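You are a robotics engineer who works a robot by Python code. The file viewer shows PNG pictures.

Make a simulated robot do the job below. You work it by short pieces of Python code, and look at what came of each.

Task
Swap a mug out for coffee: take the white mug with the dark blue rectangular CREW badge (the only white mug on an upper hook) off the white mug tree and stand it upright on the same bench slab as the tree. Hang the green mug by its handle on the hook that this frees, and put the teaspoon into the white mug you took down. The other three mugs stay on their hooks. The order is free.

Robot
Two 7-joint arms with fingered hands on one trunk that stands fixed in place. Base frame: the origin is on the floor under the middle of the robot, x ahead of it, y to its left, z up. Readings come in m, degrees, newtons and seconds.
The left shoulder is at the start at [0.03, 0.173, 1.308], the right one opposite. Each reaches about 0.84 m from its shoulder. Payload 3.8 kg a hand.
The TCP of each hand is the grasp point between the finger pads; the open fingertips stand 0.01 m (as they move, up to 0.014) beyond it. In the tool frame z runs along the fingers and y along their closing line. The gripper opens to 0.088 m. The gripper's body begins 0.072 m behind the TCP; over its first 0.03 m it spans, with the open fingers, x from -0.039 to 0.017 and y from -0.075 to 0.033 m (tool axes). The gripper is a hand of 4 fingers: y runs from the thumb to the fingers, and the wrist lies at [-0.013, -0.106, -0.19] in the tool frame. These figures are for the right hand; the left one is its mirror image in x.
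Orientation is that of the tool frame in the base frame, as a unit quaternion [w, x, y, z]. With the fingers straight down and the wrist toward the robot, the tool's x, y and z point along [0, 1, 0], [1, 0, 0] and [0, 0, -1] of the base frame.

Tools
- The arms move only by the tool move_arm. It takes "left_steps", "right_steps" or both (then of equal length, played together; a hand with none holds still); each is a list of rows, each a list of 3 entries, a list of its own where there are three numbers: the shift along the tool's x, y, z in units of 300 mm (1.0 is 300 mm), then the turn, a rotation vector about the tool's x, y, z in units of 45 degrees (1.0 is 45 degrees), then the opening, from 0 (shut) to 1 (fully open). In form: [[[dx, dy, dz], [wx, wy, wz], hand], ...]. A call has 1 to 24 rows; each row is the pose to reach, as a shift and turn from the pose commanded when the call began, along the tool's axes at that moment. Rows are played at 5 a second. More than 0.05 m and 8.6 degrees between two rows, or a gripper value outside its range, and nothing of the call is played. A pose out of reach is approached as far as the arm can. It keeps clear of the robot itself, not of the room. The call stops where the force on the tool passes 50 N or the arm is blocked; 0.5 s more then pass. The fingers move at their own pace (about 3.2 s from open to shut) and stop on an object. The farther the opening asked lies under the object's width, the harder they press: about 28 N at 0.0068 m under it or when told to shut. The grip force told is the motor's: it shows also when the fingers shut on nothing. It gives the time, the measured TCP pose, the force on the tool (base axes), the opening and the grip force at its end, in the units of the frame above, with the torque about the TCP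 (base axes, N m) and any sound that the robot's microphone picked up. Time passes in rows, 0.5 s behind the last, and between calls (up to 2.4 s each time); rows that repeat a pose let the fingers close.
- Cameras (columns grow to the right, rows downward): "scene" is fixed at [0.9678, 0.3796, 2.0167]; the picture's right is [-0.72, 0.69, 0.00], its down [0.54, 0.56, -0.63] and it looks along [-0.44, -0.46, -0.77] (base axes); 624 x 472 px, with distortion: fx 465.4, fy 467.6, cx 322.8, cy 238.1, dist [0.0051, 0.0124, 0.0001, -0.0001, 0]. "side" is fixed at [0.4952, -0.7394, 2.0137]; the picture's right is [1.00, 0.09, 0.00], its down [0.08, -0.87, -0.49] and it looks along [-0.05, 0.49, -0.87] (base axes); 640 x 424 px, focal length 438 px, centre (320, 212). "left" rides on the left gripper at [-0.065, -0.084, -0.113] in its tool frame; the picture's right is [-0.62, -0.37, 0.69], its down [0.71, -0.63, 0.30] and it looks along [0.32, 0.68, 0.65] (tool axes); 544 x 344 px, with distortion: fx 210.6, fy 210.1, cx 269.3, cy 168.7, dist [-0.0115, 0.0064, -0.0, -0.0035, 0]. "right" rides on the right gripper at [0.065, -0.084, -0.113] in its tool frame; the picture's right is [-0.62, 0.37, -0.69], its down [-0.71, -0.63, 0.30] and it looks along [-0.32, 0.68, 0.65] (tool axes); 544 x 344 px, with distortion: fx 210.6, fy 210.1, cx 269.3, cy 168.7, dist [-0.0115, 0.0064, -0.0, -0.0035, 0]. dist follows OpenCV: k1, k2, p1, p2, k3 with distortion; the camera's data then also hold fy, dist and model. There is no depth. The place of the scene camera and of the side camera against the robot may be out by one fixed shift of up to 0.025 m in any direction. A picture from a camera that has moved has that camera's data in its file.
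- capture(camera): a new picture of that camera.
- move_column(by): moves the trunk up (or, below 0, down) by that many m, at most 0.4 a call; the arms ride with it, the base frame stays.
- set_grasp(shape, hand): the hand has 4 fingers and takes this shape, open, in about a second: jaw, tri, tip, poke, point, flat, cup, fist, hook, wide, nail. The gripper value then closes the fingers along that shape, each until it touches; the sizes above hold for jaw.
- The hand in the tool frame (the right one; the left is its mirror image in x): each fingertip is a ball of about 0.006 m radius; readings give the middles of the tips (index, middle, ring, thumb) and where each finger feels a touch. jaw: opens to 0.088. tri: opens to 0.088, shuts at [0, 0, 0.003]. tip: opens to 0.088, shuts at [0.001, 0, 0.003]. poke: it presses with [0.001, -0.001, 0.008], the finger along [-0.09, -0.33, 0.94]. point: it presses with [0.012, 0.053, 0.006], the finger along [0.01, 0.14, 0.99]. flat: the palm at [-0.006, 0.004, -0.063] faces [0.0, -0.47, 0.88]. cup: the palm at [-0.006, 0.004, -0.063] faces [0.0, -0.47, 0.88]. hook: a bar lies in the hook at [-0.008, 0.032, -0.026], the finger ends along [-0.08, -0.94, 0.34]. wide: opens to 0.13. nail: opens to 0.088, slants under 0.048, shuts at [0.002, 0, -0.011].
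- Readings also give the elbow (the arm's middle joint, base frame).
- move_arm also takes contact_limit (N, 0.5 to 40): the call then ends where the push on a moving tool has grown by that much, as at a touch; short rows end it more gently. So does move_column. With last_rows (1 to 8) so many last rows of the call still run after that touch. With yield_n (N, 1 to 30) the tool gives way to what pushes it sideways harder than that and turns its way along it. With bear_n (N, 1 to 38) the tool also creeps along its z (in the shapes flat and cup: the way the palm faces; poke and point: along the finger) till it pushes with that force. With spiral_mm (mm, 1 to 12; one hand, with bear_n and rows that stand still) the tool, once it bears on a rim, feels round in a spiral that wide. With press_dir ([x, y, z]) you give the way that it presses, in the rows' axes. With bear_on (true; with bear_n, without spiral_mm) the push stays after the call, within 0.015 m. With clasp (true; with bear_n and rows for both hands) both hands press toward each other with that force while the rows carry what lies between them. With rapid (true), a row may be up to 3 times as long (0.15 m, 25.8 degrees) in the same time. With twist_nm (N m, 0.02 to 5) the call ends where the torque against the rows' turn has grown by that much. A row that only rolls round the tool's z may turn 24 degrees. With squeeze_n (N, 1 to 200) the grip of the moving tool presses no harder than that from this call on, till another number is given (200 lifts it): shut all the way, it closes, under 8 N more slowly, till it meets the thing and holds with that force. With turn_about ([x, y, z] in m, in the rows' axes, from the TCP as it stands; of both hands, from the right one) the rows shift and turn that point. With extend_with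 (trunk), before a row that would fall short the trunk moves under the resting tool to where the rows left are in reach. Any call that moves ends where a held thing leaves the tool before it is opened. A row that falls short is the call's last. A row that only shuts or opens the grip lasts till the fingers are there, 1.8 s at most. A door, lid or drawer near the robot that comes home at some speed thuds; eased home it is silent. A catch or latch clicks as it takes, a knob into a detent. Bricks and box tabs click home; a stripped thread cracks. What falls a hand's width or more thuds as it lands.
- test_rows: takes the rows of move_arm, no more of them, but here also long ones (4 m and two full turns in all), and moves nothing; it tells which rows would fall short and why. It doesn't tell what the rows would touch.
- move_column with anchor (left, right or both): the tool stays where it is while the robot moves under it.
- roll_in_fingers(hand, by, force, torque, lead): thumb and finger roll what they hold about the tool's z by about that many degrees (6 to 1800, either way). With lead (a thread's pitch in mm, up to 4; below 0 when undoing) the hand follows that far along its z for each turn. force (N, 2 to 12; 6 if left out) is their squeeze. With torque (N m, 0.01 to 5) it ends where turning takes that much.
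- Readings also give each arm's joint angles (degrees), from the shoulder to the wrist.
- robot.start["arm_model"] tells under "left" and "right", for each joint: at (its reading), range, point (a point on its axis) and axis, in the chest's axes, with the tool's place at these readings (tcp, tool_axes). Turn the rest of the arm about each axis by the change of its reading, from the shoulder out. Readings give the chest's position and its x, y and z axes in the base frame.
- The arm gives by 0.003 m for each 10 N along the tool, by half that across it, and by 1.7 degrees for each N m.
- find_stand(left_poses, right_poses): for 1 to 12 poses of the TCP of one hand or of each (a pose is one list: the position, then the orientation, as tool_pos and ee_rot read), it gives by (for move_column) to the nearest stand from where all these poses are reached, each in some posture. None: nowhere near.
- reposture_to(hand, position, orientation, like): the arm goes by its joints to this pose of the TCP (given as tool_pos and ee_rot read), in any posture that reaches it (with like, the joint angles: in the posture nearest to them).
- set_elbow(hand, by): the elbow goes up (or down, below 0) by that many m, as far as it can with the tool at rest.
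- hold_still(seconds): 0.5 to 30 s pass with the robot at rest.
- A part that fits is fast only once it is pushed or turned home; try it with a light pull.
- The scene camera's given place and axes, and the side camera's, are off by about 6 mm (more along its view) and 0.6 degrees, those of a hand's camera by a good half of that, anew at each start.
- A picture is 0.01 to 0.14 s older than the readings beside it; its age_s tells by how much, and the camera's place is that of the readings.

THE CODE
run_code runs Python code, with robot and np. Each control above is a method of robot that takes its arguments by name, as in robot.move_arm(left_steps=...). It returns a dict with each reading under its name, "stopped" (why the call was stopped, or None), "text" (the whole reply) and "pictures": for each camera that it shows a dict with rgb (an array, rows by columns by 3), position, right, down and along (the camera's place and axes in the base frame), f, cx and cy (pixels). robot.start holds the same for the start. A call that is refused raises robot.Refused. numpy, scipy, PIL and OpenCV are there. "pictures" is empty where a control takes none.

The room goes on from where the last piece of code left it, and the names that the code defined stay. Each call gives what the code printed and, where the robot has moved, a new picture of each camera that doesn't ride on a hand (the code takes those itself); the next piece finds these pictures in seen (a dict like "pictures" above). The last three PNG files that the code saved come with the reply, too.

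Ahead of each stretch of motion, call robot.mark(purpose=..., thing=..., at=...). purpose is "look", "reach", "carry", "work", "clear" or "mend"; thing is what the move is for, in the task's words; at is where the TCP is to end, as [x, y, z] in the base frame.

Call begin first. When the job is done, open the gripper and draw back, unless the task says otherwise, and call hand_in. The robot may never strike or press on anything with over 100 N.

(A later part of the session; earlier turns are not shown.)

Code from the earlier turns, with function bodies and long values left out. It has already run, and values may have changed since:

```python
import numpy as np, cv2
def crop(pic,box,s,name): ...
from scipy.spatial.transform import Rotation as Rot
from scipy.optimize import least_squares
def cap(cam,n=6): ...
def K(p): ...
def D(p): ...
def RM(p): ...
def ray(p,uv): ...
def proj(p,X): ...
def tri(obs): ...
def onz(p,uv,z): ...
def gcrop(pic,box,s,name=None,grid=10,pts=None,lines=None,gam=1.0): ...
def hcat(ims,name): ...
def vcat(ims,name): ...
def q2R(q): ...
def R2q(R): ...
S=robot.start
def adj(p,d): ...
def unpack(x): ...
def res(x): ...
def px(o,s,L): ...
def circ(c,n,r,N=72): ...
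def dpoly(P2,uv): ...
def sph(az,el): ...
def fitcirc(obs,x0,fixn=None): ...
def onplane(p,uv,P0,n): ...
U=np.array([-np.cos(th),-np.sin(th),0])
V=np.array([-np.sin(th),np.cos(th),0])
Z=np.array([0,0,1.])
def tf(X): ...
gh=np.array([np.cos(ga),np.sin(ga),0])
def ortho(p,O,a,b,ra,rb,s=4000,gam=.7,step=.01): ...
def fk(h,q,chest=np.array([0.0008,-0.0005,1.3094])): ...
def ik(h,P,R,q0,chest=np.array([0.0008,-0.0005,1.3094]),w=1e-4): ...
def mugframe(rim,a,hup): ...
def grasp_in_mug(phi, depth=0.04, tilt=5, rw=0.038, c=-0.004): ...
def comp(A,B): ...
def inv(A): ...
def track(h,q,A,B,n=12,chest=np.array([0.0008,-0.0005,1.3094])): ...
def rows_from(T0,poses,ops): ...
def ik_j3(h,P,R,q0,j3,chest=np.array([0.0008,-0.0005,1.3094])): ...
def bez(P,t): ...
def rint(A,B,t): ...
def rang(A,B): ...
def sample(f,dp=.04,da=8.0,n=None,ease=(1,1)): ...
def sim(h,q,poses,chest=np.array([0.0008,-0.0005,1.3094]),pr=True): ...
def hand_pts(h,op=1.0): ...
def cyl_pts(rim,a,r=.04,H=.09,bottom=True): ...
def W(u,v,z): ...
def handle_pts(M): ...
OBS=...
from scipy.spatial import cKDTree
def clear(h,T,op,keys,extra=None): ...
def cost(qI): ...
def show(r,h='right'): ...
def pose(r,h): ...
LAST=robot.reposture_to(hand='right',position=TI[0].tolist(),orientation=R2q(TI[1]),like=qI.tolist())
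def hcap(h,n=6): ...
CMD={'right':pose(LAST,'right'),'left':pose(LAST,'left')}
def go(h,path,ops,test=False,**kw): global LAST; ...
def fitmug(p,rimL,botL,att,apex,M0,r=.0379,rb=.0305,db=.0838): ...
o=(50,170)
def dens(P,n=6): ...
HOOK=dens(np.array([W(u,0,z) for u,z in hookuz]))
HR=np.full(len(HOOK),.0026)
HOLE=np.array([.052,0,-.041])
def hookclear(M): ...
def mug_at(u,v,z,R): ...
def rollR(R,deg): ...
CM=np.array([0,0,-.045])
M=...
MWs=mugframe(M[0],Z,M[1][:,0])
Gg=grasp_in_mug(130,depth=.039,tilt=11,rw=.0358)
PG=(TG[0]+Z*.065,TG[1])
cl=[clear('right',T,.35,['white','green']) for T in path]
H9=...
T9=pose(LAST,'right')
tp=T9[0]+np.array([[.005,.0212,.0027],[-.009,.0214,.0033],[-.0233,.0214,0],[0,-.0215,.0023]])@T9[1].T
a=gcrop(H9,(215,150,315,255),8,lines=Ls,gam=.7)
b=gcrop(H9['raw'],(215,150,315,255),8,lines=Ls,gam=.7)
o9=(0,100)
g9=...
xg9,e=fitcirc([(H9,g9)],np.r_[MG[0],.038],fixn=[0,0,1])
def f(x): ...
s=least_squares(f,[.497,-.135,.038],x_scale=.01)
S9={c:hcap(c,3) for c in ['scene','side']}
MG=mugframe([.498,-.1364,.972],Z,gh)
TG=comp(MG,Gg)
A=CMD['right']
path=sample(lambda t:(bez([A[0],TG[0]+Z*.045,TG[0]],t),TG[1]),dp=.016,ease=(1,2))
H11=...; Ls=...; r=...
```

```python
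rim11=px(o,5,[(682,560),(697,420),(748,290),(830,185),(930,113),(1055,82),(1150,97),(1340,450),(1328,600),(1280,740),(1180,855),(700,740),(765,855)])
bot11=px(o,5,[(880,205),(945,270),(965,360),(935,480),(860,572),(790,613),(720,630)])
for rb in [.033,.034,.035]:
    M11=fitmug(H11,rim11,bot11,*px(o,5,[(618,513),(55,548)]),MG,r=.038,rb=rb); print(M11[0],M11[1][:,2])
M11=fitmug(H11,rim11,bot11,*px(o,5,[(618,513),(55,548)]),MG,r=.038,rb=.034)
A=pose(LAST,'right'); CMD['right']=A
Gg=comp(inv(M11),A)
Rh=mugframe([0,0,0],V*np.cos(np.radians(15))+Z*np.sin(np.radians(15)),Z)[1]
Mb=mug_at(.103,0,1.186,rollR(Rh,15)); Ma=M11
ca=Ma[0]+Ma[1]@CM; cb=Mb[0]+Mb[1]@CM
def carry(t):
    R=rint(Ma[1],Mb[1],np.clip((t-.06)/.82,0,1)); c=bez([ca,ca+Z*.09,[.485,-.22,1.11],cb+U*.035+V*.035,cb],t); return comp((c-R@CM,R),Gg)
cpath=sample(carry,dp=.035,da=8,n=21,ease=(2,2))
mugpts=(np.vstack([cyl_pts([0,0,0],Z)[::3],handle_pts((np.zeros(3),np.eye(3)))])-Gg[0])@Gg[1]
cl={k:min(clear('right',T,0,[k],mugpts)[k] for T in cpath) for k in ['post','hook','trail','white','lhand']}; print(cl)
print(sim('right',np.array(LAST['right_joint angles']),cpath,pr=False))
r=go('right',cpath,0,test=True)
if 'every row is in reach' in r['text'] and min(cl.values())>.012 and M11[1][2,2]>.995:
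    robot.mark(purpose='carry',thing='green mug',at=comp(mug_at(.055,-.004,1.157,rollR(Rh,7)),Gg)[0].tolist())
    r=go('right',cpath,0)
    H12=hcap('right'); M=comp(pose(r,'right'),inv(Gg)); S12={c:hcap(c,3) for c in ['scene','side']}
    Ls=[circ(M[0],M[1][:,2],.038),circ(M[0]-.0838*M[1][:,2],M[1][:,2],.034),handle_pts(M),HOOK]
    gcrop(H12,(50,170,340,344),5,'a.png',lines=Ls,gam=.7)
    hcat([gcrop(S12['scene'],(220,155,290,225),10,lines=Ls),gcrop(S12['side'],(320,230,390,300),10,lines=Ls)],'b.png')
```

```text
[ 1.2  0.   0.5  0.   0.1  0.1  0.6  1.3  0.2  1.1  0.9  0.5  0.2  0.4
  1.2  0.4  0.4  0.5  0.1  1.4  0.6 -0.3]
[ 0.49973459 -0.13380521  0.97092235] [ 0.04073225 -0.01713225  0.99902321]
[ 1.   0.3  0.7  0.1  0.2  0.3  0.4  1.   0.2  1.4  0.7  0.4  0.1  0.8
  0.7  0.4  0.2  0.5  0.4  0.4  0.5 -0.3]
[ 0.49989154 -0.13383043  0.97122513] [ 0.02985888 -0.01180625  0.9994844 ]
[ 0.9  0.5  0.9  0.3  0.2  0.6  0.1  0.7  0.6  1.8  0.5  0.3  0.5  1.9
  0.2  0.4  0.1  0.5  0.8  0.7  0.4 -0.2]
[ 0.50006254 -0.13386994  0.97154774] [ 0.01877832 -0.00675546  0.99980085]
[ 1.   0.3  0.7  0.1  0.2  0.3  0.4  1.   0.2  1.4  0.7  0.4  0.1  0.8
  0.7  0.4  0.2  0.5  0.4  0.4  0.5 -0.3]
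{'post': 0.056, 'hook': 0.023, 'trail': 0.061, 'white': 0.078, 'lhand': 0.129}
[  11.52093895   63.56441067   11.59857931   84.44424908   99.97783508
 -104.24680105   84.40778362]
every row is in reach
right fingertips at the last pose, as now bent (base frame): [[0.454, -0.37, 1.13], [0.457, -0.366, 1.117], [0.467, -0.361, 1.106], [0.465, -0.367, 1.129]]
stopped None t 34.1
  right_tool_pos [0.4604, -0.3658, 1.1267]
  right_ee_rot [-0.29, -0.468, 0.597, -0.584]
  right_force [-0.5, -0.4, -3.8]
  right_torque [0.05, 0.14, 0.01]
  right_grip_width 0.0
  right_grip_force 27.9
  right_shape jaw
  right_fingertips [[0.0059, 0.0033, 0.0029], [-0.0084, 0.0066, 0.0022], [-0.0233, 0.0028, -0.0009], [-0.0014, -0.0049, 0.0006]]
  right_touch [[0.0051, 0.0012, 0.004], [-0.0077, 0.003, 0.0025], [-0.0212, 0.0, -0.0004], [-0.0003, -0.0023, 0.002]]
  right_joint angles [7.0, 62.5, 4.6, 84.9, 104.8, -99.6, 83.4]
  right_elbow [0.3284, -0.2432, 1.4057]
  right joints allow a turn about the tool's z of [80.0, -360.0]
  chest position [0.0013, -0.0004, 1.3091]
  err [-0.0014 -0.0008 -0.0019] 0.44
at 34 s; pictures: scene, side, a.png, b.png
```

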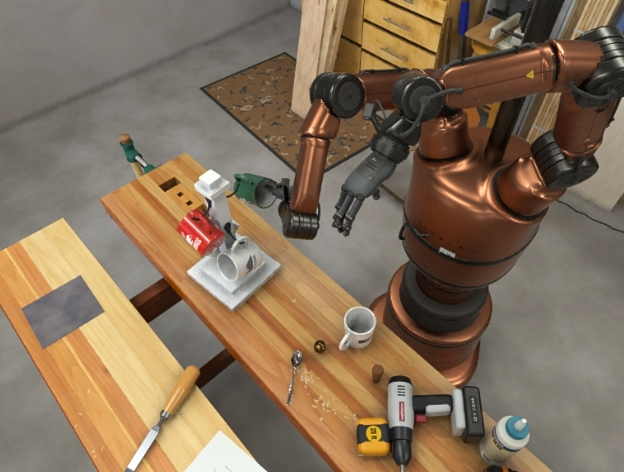

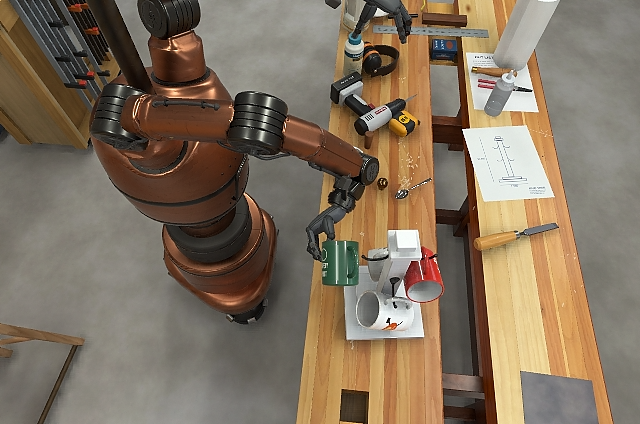

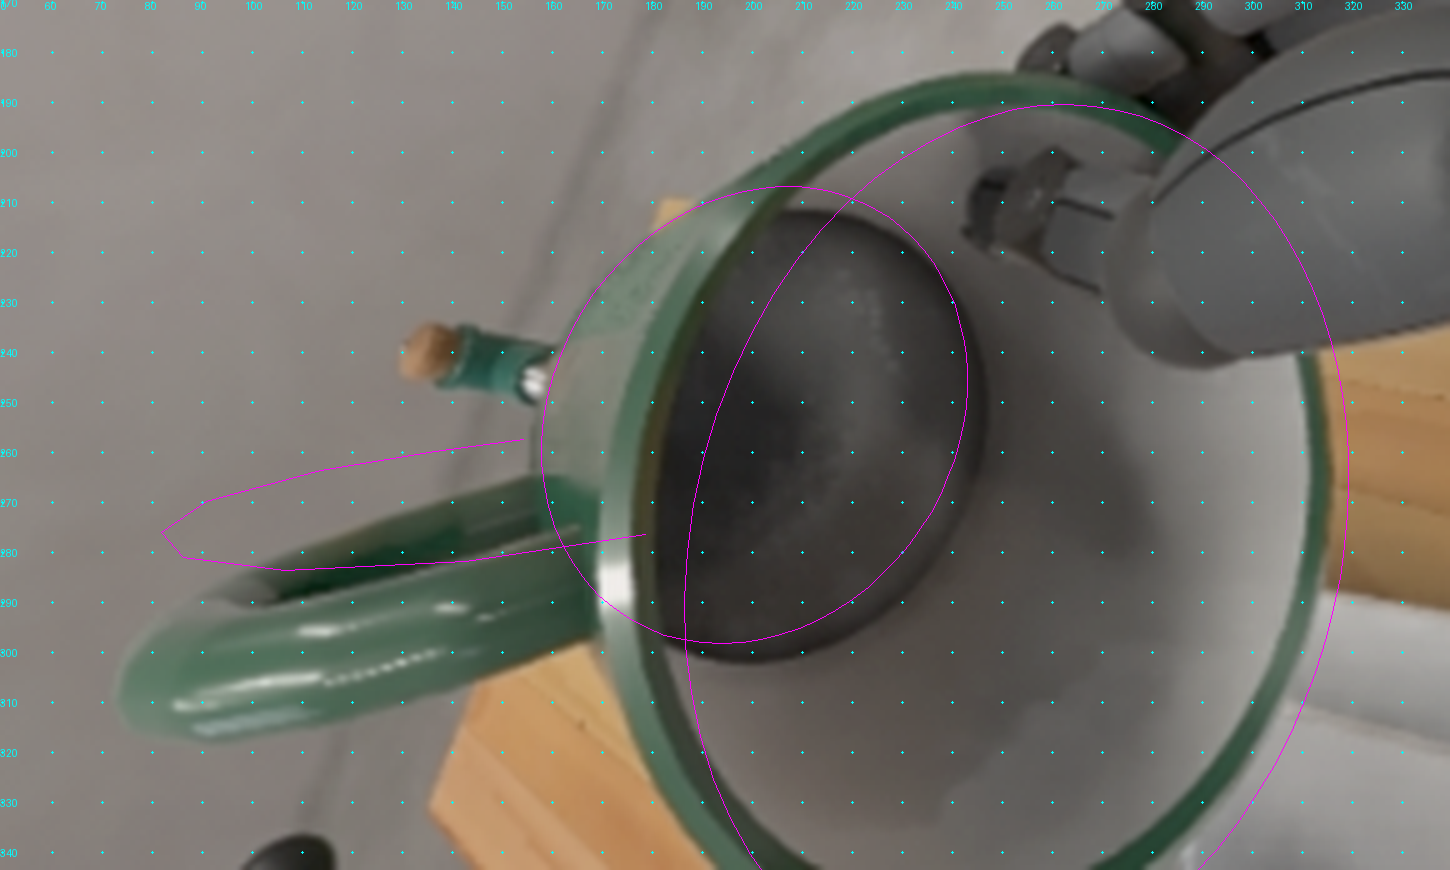

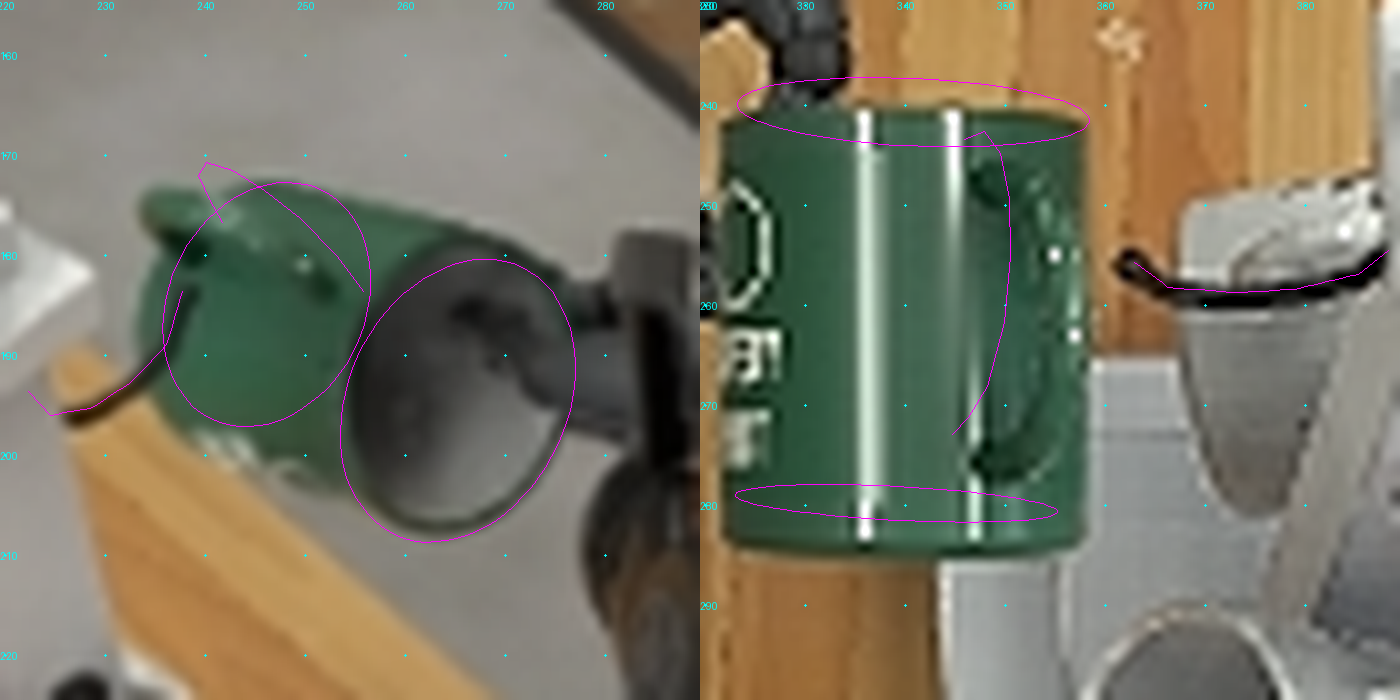

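```python
rim12=px(o,5,[(627,560),(637,430),(685,295),(770,190),(880,115),(1000,88),(1110,108),(1323,480),(1305,630),(1245,755),(1140,860),(660,730),(745,860)])
bot12=px(o,5,[(800,209),(890,232),(960,305),(987,410),(960,520),(880,618),(760,662),(690,650)])
M12=fitmug(H12,rim12,bot12,*px(o,5,[(592,578),(118,695)]),M,r=.038,rb=.034)
print(tf(M12[0]),np.round(M12[1].T@np.column_stack([U,V,Z]),3).tolist(),'hole',tf(M12[0]+M12[1]@HOLE),rang(M12[1],M[1]))
print('tip',tf(onplane(H12,px(o,5,[(286,878)])[0],W(0,0,0),V)))
Ls=[circ(M12[0],M12[1][:,2],.038),circ(M12[0]-.09*M12[1][:,2],M12[1][:,2],.038),handle_pts(M12),HOOK]
gcrop(H12,(50,170,340,344),5,'a.png',lines=Ls,gam=.7)
hcat([gcrop(S12['scene'],(220,155,290,225),10,lines=Ls,gam=.7),gcrop(S12['side'],(320,230,390,300),10,lines=Ls,gam=.7)],'b.png')
```

```text
[ 0.6  0.1  0.8  0.1  0.2  0.3  0.2  0.3  0.9  0.5  1.   0.2  0.4  0.7
  0.3  0.3  0.1  0.1  0.3  0.4  0.  -0.1  0.1]
[0.1171 0.0469 1.1484] [[-0.401, -0.336, 0.853], [-0.916, 0.132, -0.378], [-0.015, 0.933, 0.361]] hole [ 0.0968 -0.0088  1.1779] 11.819868340008233
tip [ 0.0749 -0.      1.1835]
at 34 s; pictures: a.png, b.png
```

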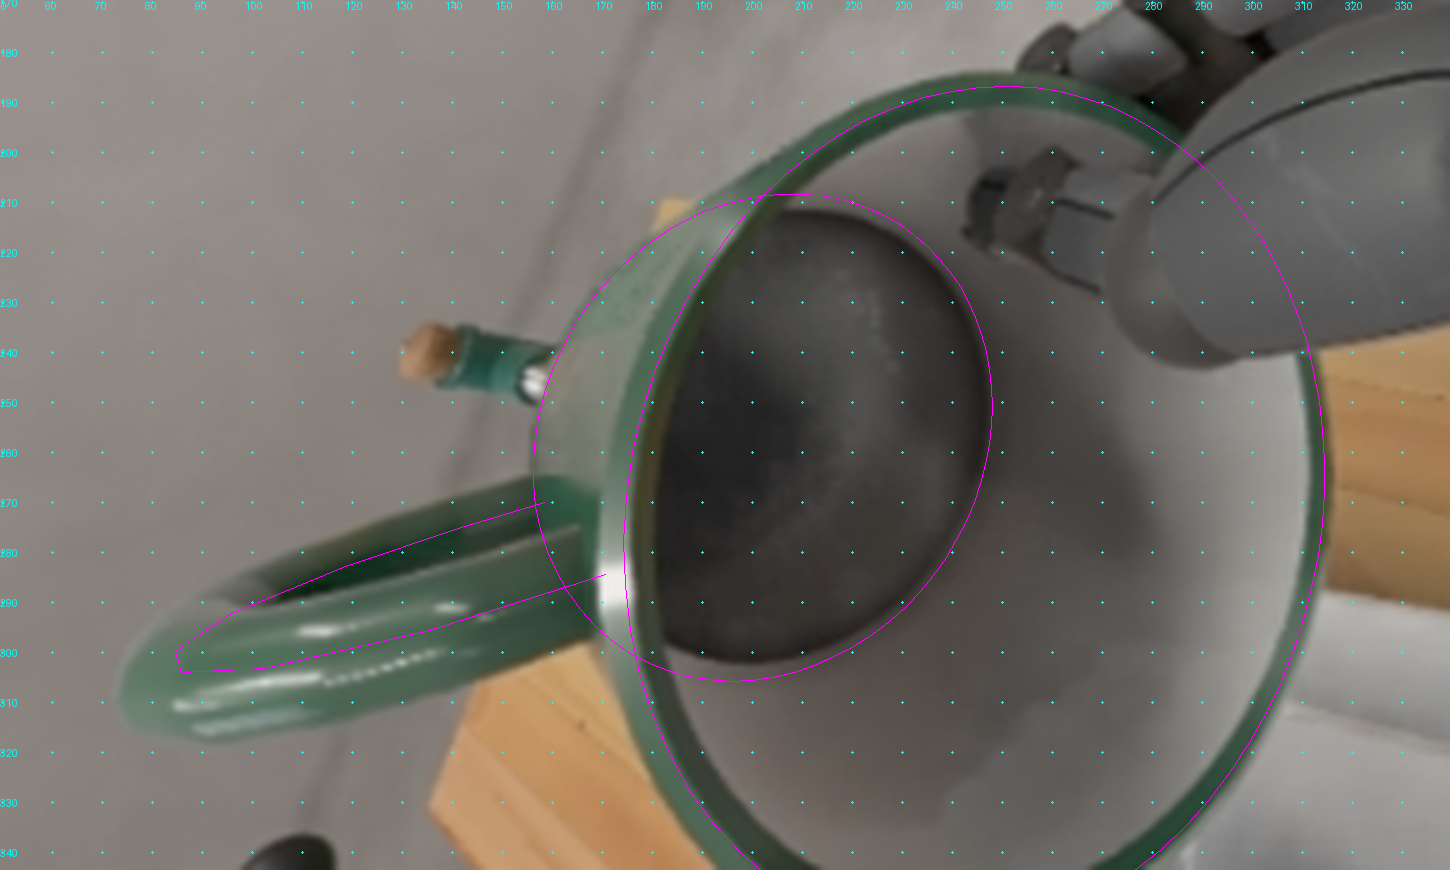

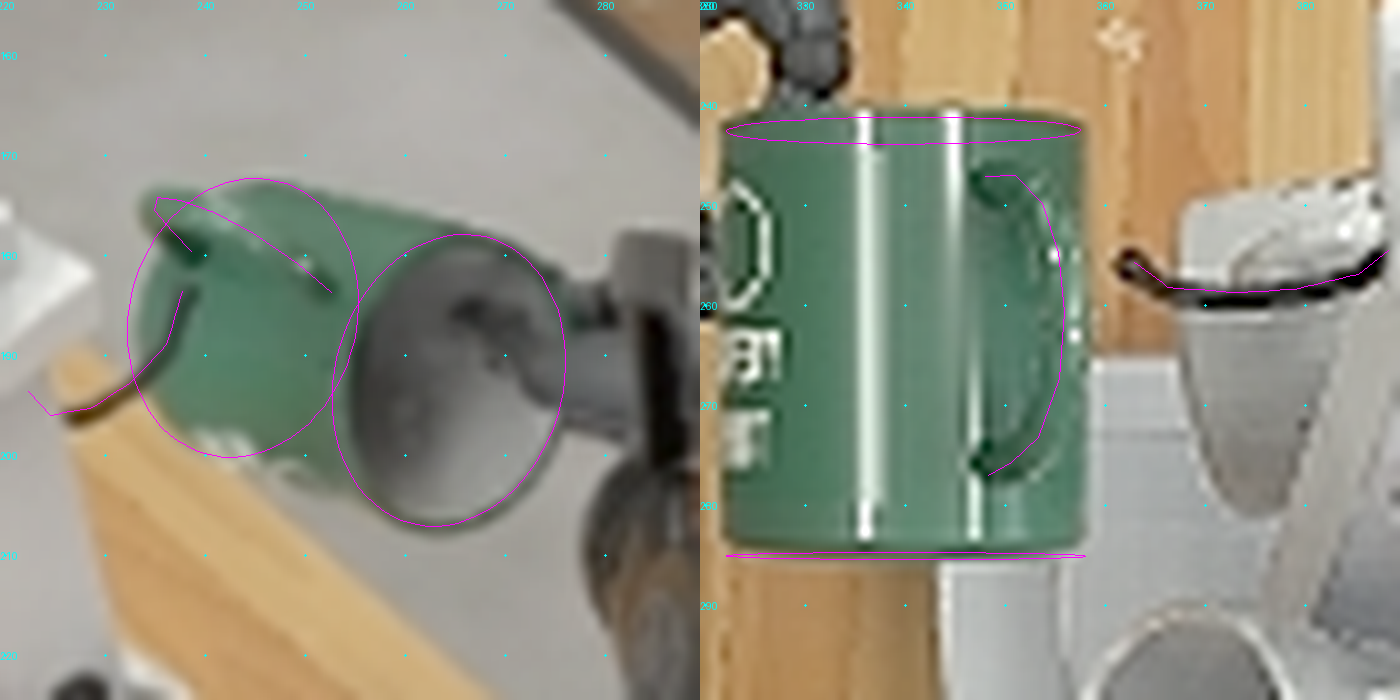

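```python
def hookclear(M):
    Xm=(HOOK-M[0])@M[1]; rad=np.hypot(Xm[:,0],Xm[:,1]); body=(rad-.0398-HR).min()
    hd=(cKDTree(dens(handle_pts(M))).query(HOOK)[0]-HR-.005).min()
    P=(OBS['post']-M[0])@M[1]; m=(P[:,2]<0)&(P[:,2]>-.09); post=(np.hypot(P[m,0],P[m,1])-.0398).min() if m.any() else 1
    return round(float(body),4),round(float(hd),4),round(float(post),4)
A=pose(LAST,'right'); CMD['right']=A; Gg=comp(inv(M12),A)
Rf=rollR(mugframe([0,0,0],V*np.cos(np.radians(17))+Z*np.sin(np.radians(17)),Z)[1],10)
Ms=[mug_at(u,v,z,rint(M12[1],Rf,t)) for u,v,z,t in [(.094,-.004,1.184,0),(.088,0,1.187,.05),(.082,0,1.185,.1),(.077,0,1.1825,.15),(.072,0,1.179,.2),(.067,0,1.175,.3),(.062,0,1.171,.5),(.057,-.001,1.167,.8)]]
for m in Ms: print(hookclear(m))
if min(min(hookclear(m)) for m in Ms)>.004:
    r=go('right',[comp(m,Gg) for m in Ms],0,contact_limit=5)
    H13=hcap('right'); M=comp(pose(r,'right'),inv(Gg)); S13={c:hcap(c,3) for c in ['scene','side']}
    Ls=[circ(M[0],M[1][:,2],.038),circ(M[0]-.0838*M[1][:,2],M[1][:,2],.034),handle_pts(M),HOOK]
    gcrop(H13,(50,170,340,344),5,'a.png',lines=Ls,gam=.7)
    hcat([gcrop(S13['scene'],(210,165,280,235),10,gam=.7),gcrop(S13['side'],(335,230,405,300),10,gam=.7)],'b.png')
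```

```text
(0.0176, 0.0139, 0.0549)
(0.0116, 0.0128, 0.0485)
(0.008, 0.0099, 0.0418)
(0.0061, 0.0078, 0.0362)
(0.0057, 0.0065, 0.0306)
(0.0066, 0.0068, 0.0244)
(0.0087, 0.0089, 0.0169)
(0.0109, 0.0097, 0.0081)
stopped None t 37.4
  right_tool_pos [0.5124, -0.3503, 1.1053]
  right_ee_rot [-0.272, -0.378, 0.626, -0.625]
  right_force [0.6, -0.2, -2.7]
  right_torque [0.08, 0.15, 0.0]
  right_grip_width 0.0008
  right_grip_force 28.2
  right_shape jaw
  right_fingertips [[0.0054, 0.0036, 0.0026], [-0.0083, 0.0064, 0.0011], [-0.0233, 0.0028, -0.0009], [0.0, -0.0046, 0.0011]]
  right_touch [[0.004, 0.0009, 0.0033], [-0.008, 0.0031, 0.0021], [-0.0205, -0.0007, 0.0014], [0.0012, -0.0021, 0.0013]]
  right_joint angles [5.0, 73.9, 3.8, 62.8, 105.1, -101.3, 85.3]
  right_elbow [0.3456, -0.2155, 1.3519]
  right joints allow a turn about the tool's z of [70.0, -270.0]
  chest position [0.0013, -0.0006, 1.3091]
  err [0.0006 0.0012 0.0005] 0.18
at 37 s; pictures: scene, side, a.png, b.png
```

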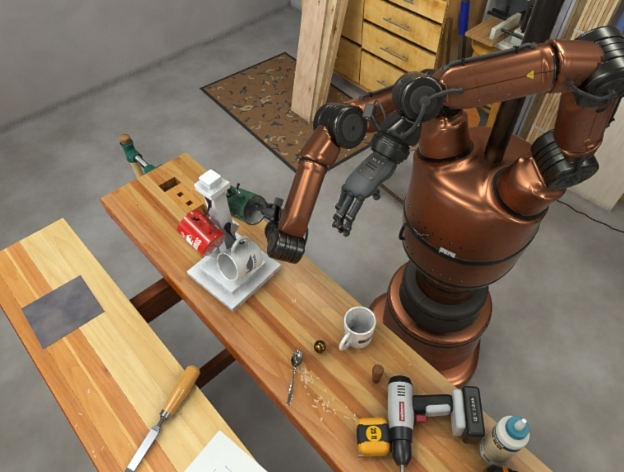

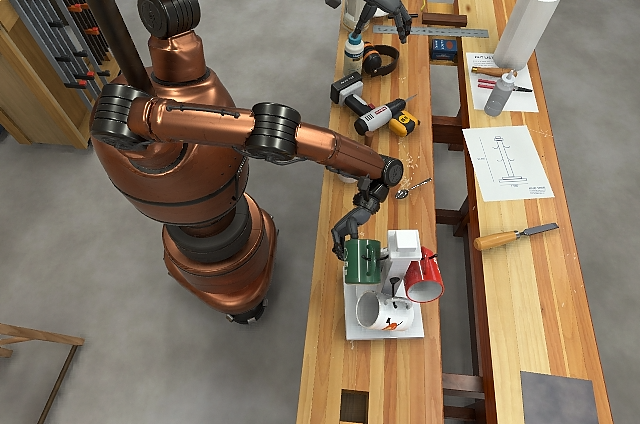

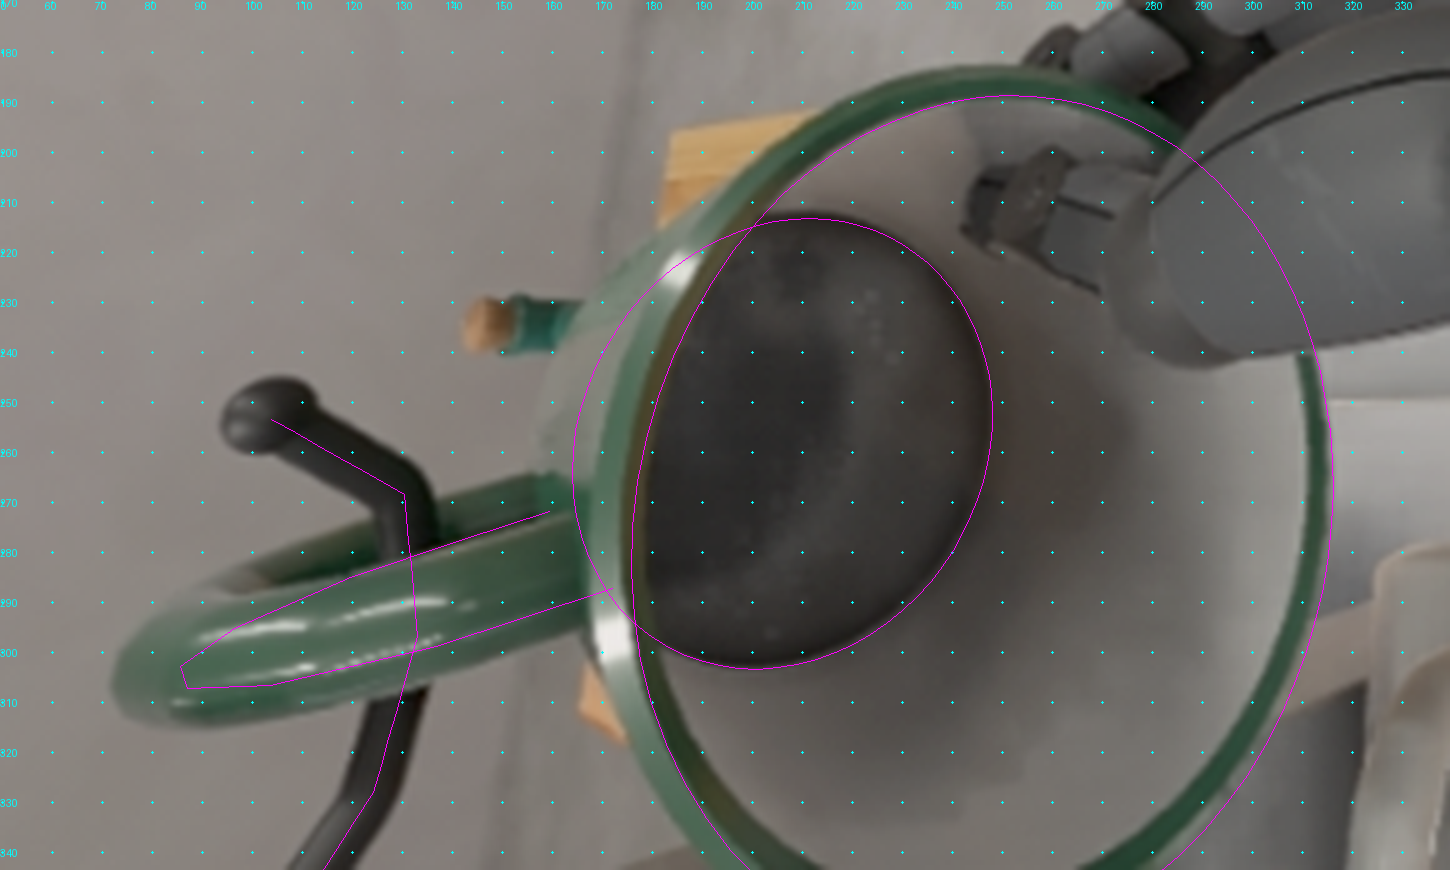

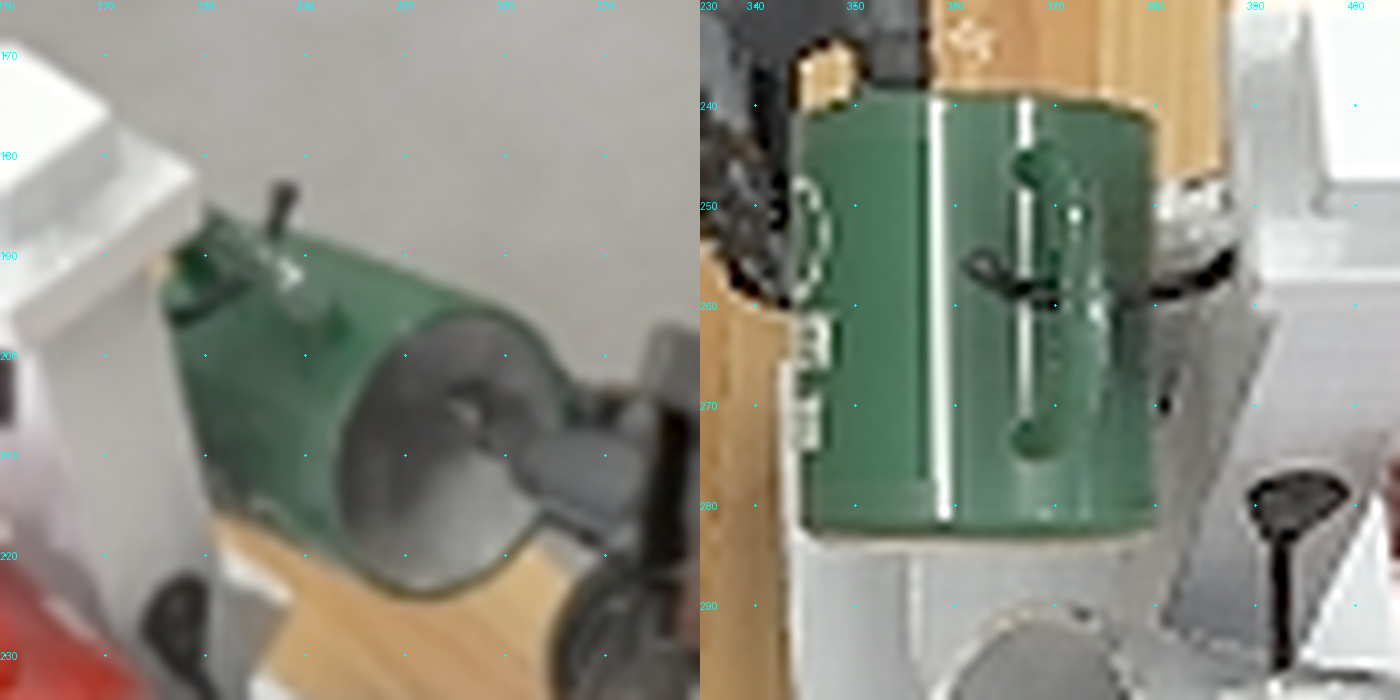

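```python
Ms=[mug_at(u,v,z,Rf) for u,v,z in [(.056,-.0025,1.163),(.055,-.004,1.159),(.055,-.004,1.1565),(.055,-.004,1.1545),(.055,-.004,1.1525),(.055,-.004,1.151)]]
for m in Ms: print(hookclear(m),clear('right',comp(m,Gg),.35,['trail','post']))
r=go('right',[comp(m,Gg) for m in Ms],0,contact_limit=3)
H14=hcap('right'); M=comp(pose(r,'right'),inv(Gg)); print(tf(M[0]+M[1]@HOLE),hookclear(M))
Ls=[circ(M[0],M[1][:,2],.038),circ(M[0]-.0838*M[1][:,2],M[1][:,2],.034),handle_pts(M),HOOK]
gcrop(H14,(50,170,340,344),5,'a.png',lines=Ls,gam=.7)
```

```text
(0.0139, 0.0062, 0.0044) {'trail': 0.061, 'post': 0.054}
(0.017, 0.0028, 0.0034) {'trail': 0.058, 'post': 0.053}
(0.0193, 0.0004, 0.0034) {'trail': 0.057, 'post': 0.053}
(0.0212, -0.0014, 0.0033) {'trail': 0.056, 'post': 0.053}
(0.0231, -0.0033, 0.0033) {'trail': 0.056, 'post': 0.053}
(0.0245, -0.0048, 0.0034) {'trail': 0.055, 'post': 0.053}
stopped stopped in row 6 (right hand): the force on the tool changed by as much as was asked; the commanded pose now lies on the row's line, as far along as the tool got t 39.4
  right_tool_pos [0.5189, -0.3534, 1.0903]
  right_ee_rot [0.268, 0.357, -0.63, 0.635]
  right_force [0.3, -1.2, -0.4]
  right_torque [0.09, 0.04, -0.01]
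  right_grip_width 0.0008
  right_grip_force 27.6
  right_shape jaw
  right_fingertips [[0.0061, 0.0042, 0.0029], [-0.0083, 0.0064, 0.0011], [-0.0233, 0.0028, -0.0009], [0.0009, -0.0047, 0.0018]]
  right_touch [[0.0052, 0.0009, 0.0044], [-0.0074, 0.0022, 0.0027], [-0.0205, -0.001, 0.0004], [0.0017, -0.0017, 0.0006]]
  right_joint angles [5.5, 77.5, 3.3, 57.5, 104.6, -100.6, 86.1]
  right_elbow [0.3509, -0.2147, 1.3317]
  right joints allow a turn about the tool's z of [70.0, -270.0]
  chest position [0.0011, -0.0006, 1.3091]
  stopped in row 6 (right hand) the force on the tool changed by as much as was asked; the commanded pose now lies on the row's line, as far along as the tool got
  err [0.0013 0.0006 0.0039] 0.56
[ 0.0531 -0.003   1.1548] (0.0209, -0.0015, 0.0018)
at 39 s; pictures: scene, side, a.png
```

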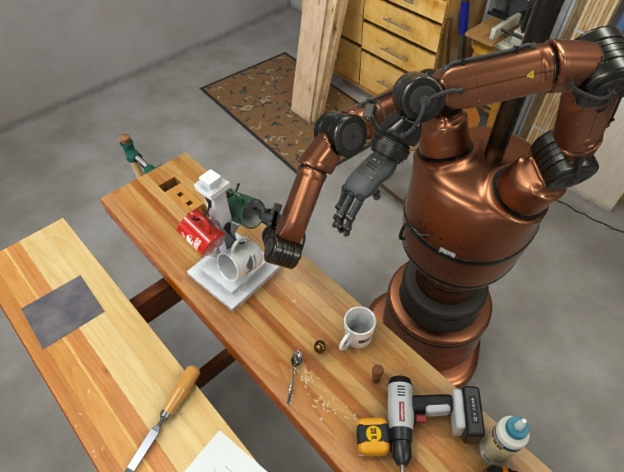

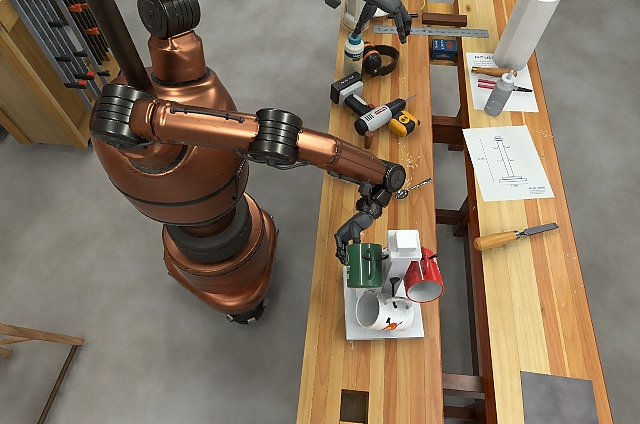

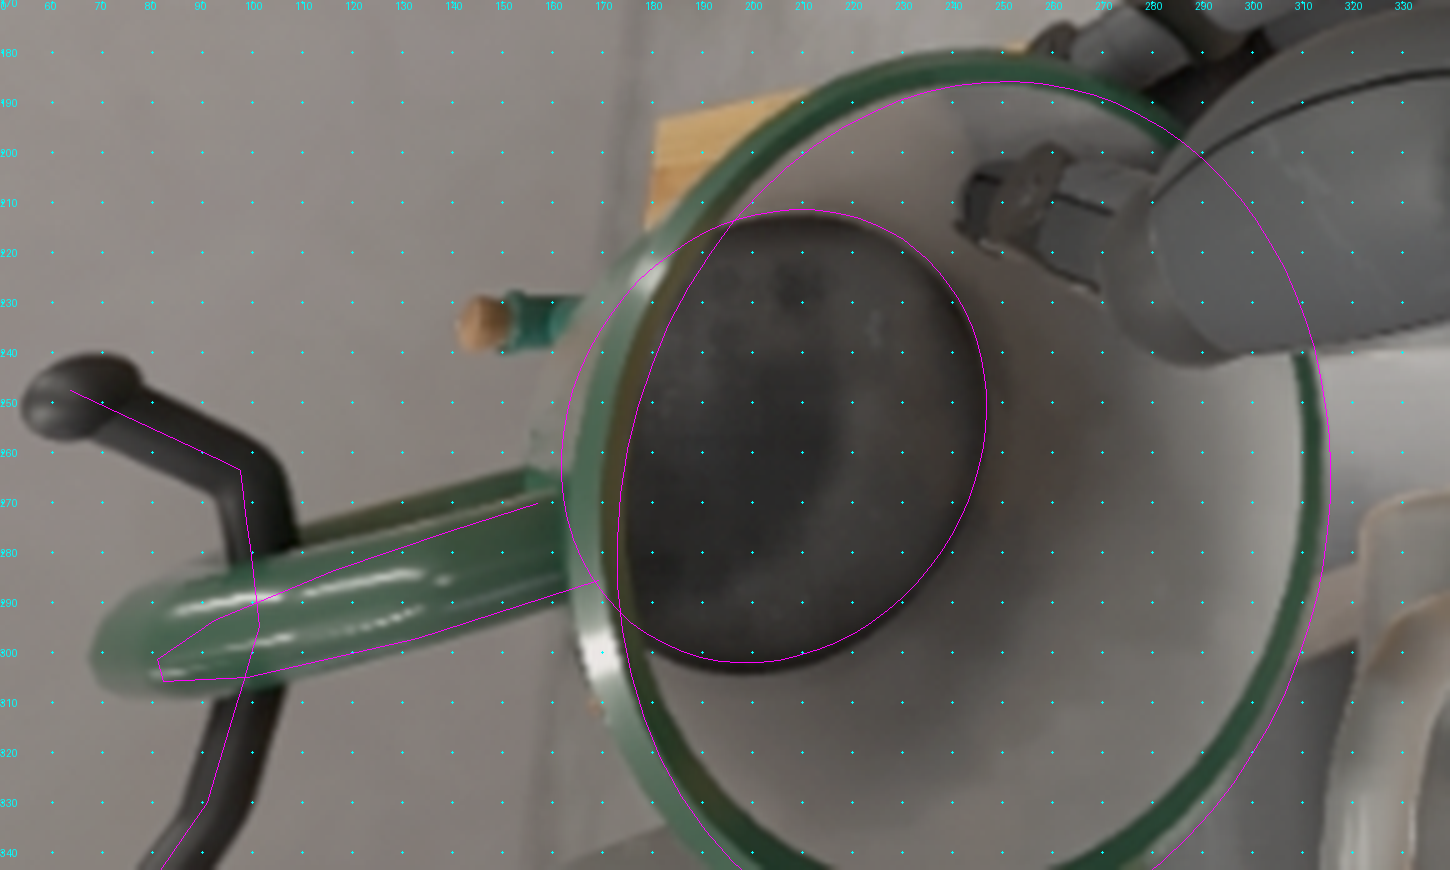

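```python
robot.mark(purpose='clear',thing='green mug',at=[.35,-.38,1.25])
r=go('right',[CMD['right']],.42)
H15=hcap('right'); S15={c:hcap(c,3) for c in ['scene','side']}
gcrop(H15,(50,170,340,344),5,'a.png',lines=Ls,gam=.7)
hcat([gcrop(S15['scene'],(210,165,280,235),10,gam=.7,lines=Ls),gcrop(S15['side'],(335,230,405,300),10,gam=.7,lines=Ls)],'b.png')
```

```text
stopped None t 40.8
  right_tool_pos [0.5186, -0.3531, 1.0907]
  right_ee_rot [0.267, 0.355, -0.631, 0.636]
  right_force [-0.3, 0.1, -0.4]
  right_mean force [0.41, -0.07, -0.04]
  right_torque [0.0, 0.01, 0.0]
  right_grip_width 0.0362
  right_grip_force 0.1
  right_shape jaw
  right_fingertips [[0.0061, 0.0231, 0.0033], [-0.0088, 0.024, 0.0029], [-0.023, 0.0243, 0.0003], [0.0006, -0.0248, 0.0017]]
  right_joint angles [5.4, 77.5, 3.3, 57.6, 104.6, -100.5, 86.3]
  right_elbow [0.3509, -0.2147, 1.3317]
  right joints allow a turn about the tool's z of [70.0, -270.0]
  chest position [0.0009, -0.0005, 1.3091]
  err [-0.0003  0.0003  0.0004] 0.3
at 41 s; pictures: scene, side, a.png, b.png
```

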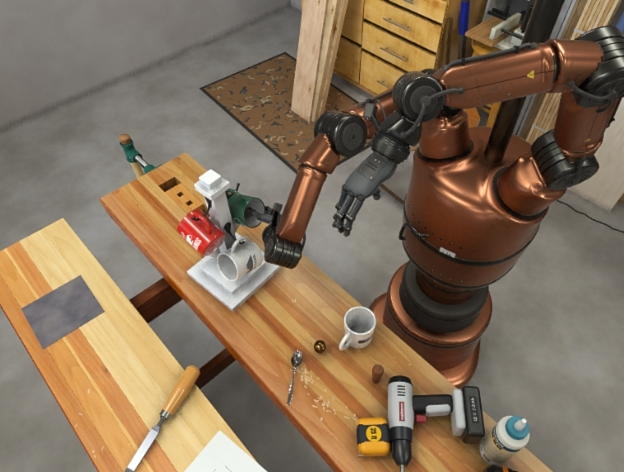

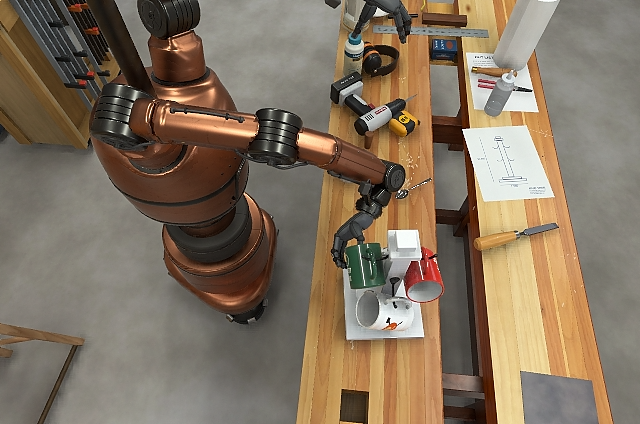

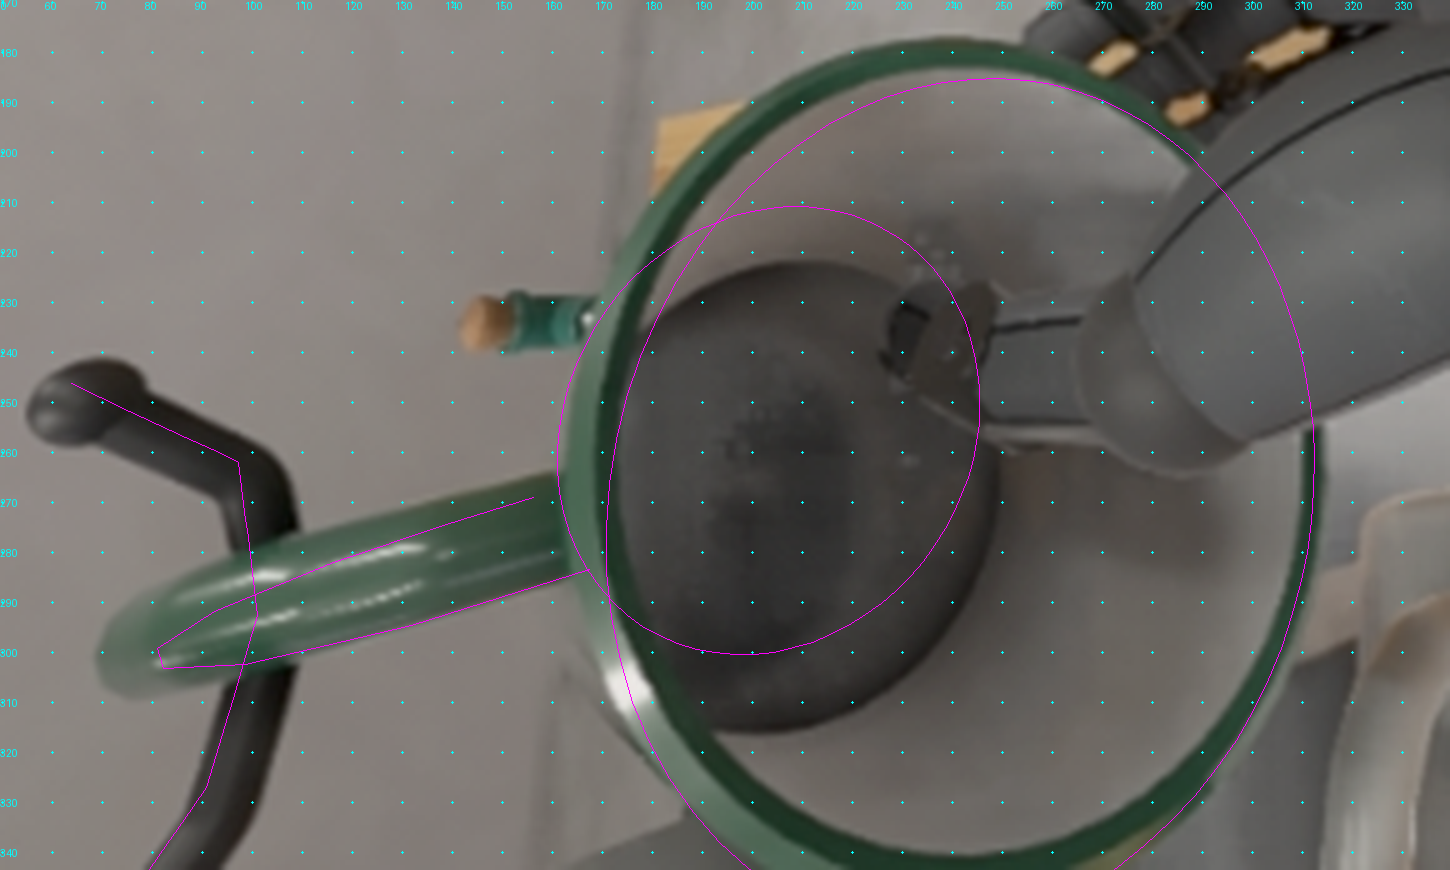

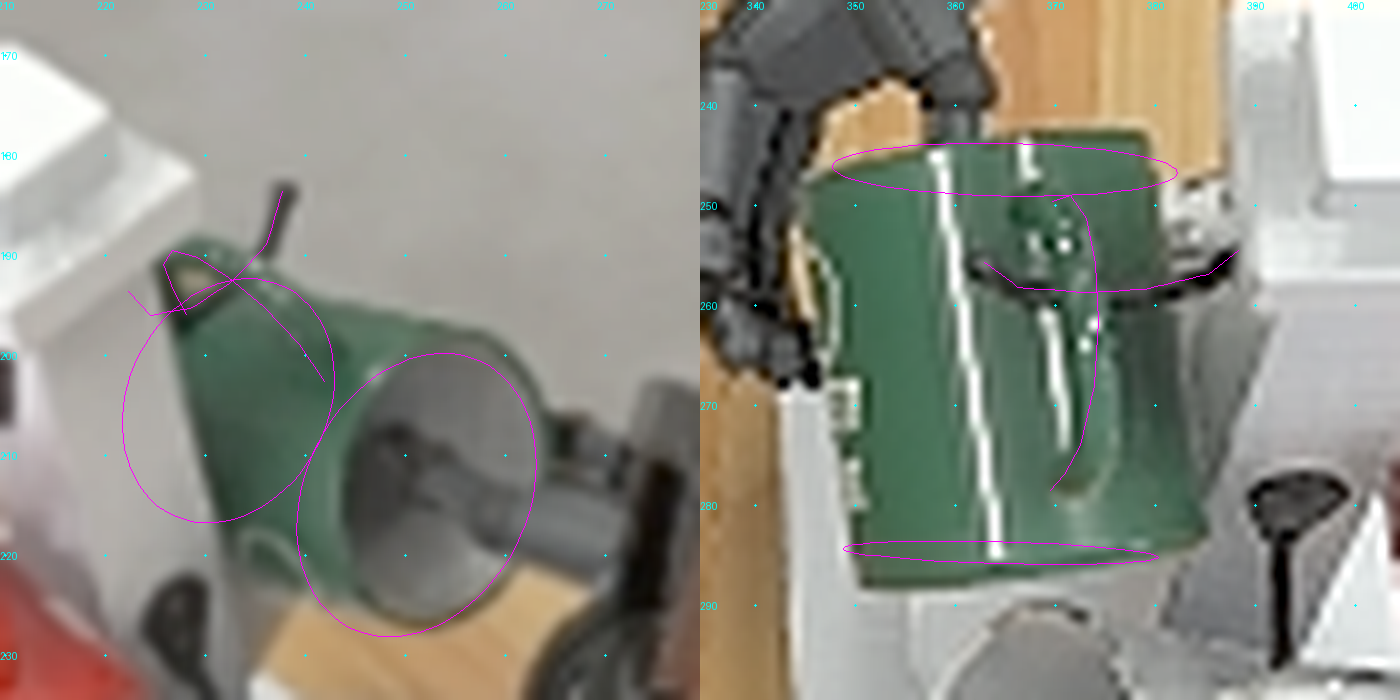

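```python
M15=fitmug(H15,px(o,5,[(590,480),(605,340),(665,205),(760,110),(860,62),(950,52),(1060,72),(1150,122),(1315,480),(1290,640),(1205,770),(1090,850),(630,685),(720,795)]),px(o,5,[(660,315),(730,273),(810,261),(998,500),(965,610),(880,700),(760,734)]),*px(o,5,[(565,522),(97,660)]),M,r=.038,rb=.034)
print(tf(M15[0]),np.round(M15[1].T@np.column_stack([U,V,Z]),3).tolist(),'hole',tf(M15[0]+M15[1]@HOLE))
OBS['green']=np.vstack([cyl_pts(M15[0],M15[1][:,2]),cyl_pts(M15[0],M15[1][:,2],r=.036),handle_pts(M15)])
for j4 in [2,10,15,20,25,30,40,50]:
    q=np.array(S['left_joint angles']);q[3]=j4;pts=fk('left',q)[2];print(j4,round(np.linalg.norm(pts[5]-pts[1]),4),end='; ')
SB=np.array([.6474,-.0508,.894]);SE=np.array([.7577,.036,.8846]); sd=(SE-SB)*[1,1,0]; sd/=np.linalg.norm(sd); sy=np.cross(-Z,sd)
def spoon_grasp(s,tau,z=.889,yaw=0,roll=0):
    R=Rot.from_rotvec(Z*np.radians(yaw)).as_matrix()@np.column_stack([sd,sy,-Z])@Rot.from_rotvec([np.radians(-roll),0,0]).as_matrix()@Rot.from_rotvec([0,np.radians(tau),0]).as_matrix()
    p=SB+sd*s; p[2]=z; return p-R@np.array([-.002,0,-.011]),R
print()
for s_ in [.085,.097]:
  for tau in [10,15,20,25,30]:
    T=spoon_grasp(s_,tau); w=T[0]+T[1]@[.013,-.106,-.19]
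    r=robot.find_stand(left_poses=[T[0].tolist()+R2q(T[1])])
    print(s_,tau,np.round(w,3),round(np.hypot(w[0]-.0306,w[1]-.173),3),r['text'][:150])
```

```text
[ 1.1  0.4  0.4  0.3  0.3  0.4  0.7  0.9  0.3  1.1  0.1  1.   1.1  0.2
  0.9  1.2  0.9  0.1  0.8  1.   0.4 -0.3  0.2]
[0.0652 0.0513 1.1194] [[-0.146, -0.303, 0.942], [-0.982, 0.163, -0.099], [0.124, 0.939, 0.321]] hole [ 0.0526 -0.0029  1.1552]
2 0.6212; 10 0.6239; 15 0.624; 20 0.623; 25 0.6207; 30 0.6173; 40 0.607; 50 0.592; 
0.085 10 [0.636 0.075 1.068] 0.613 by: None
0.085 15 [0.624 0.065 1.066] 0.603 by: None
0.085 20 [0.612 0.056 1.062] 0.593 by: None
0.085 25 [0.6   0.047 1.058] 0.583 by: -0.2
0.085 30 [0.589 0.038 1.052] 0.574 by: -0.2
0.097 10 [0.645 0.082 1.068] 0.621 by: None
0.097 15 [0.633 0.073 1.066] 0.611 by: None
0.097 20 [0.621 0.063 1.062] 0.601 by: None
0.097 25 [0.609 0.054 1.058] 0.591 by: None
0.097 30 [0.598 0.045 1.052] 0.582 by: -0.2
at 41 s; pictures: scene, side
```

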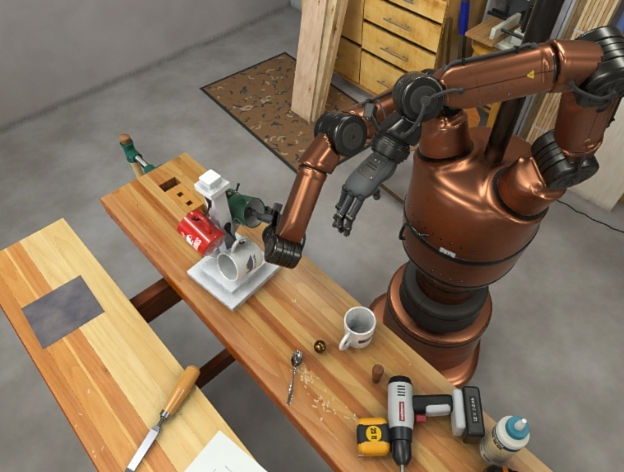

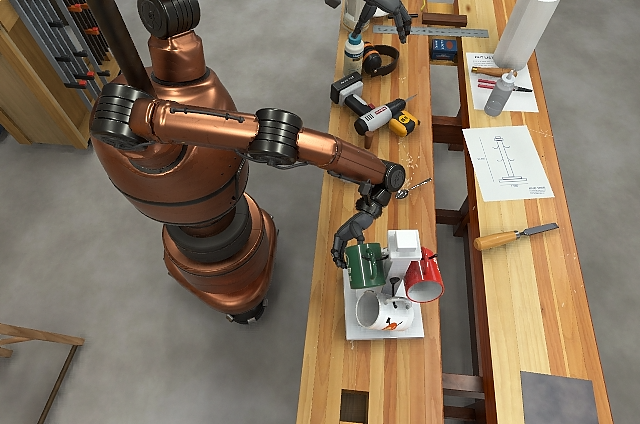

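```python
CMD['left']=pose(LAST,'left')
for s_,tau in [(.097,25),(.097,20),(.097,15),(.097,12),(.097,10)]:
    T=spoon_grasp(s_,tau); T=(T[0]+Z*.24,T[1])
    r=robot.test_rows(left_steps=rows_from(CMD['left'],[T],[1])); print(s_,tau,r['text'].split('left fingertips')[0])
```

```text
0.097 25 every row is in reach

0.097 20 every row is in reach

0.097 15 every row is in reach

0.097 12 every row is in reach

0.097 10 every row is in reach
at 41 s; pictures: scene, side
```

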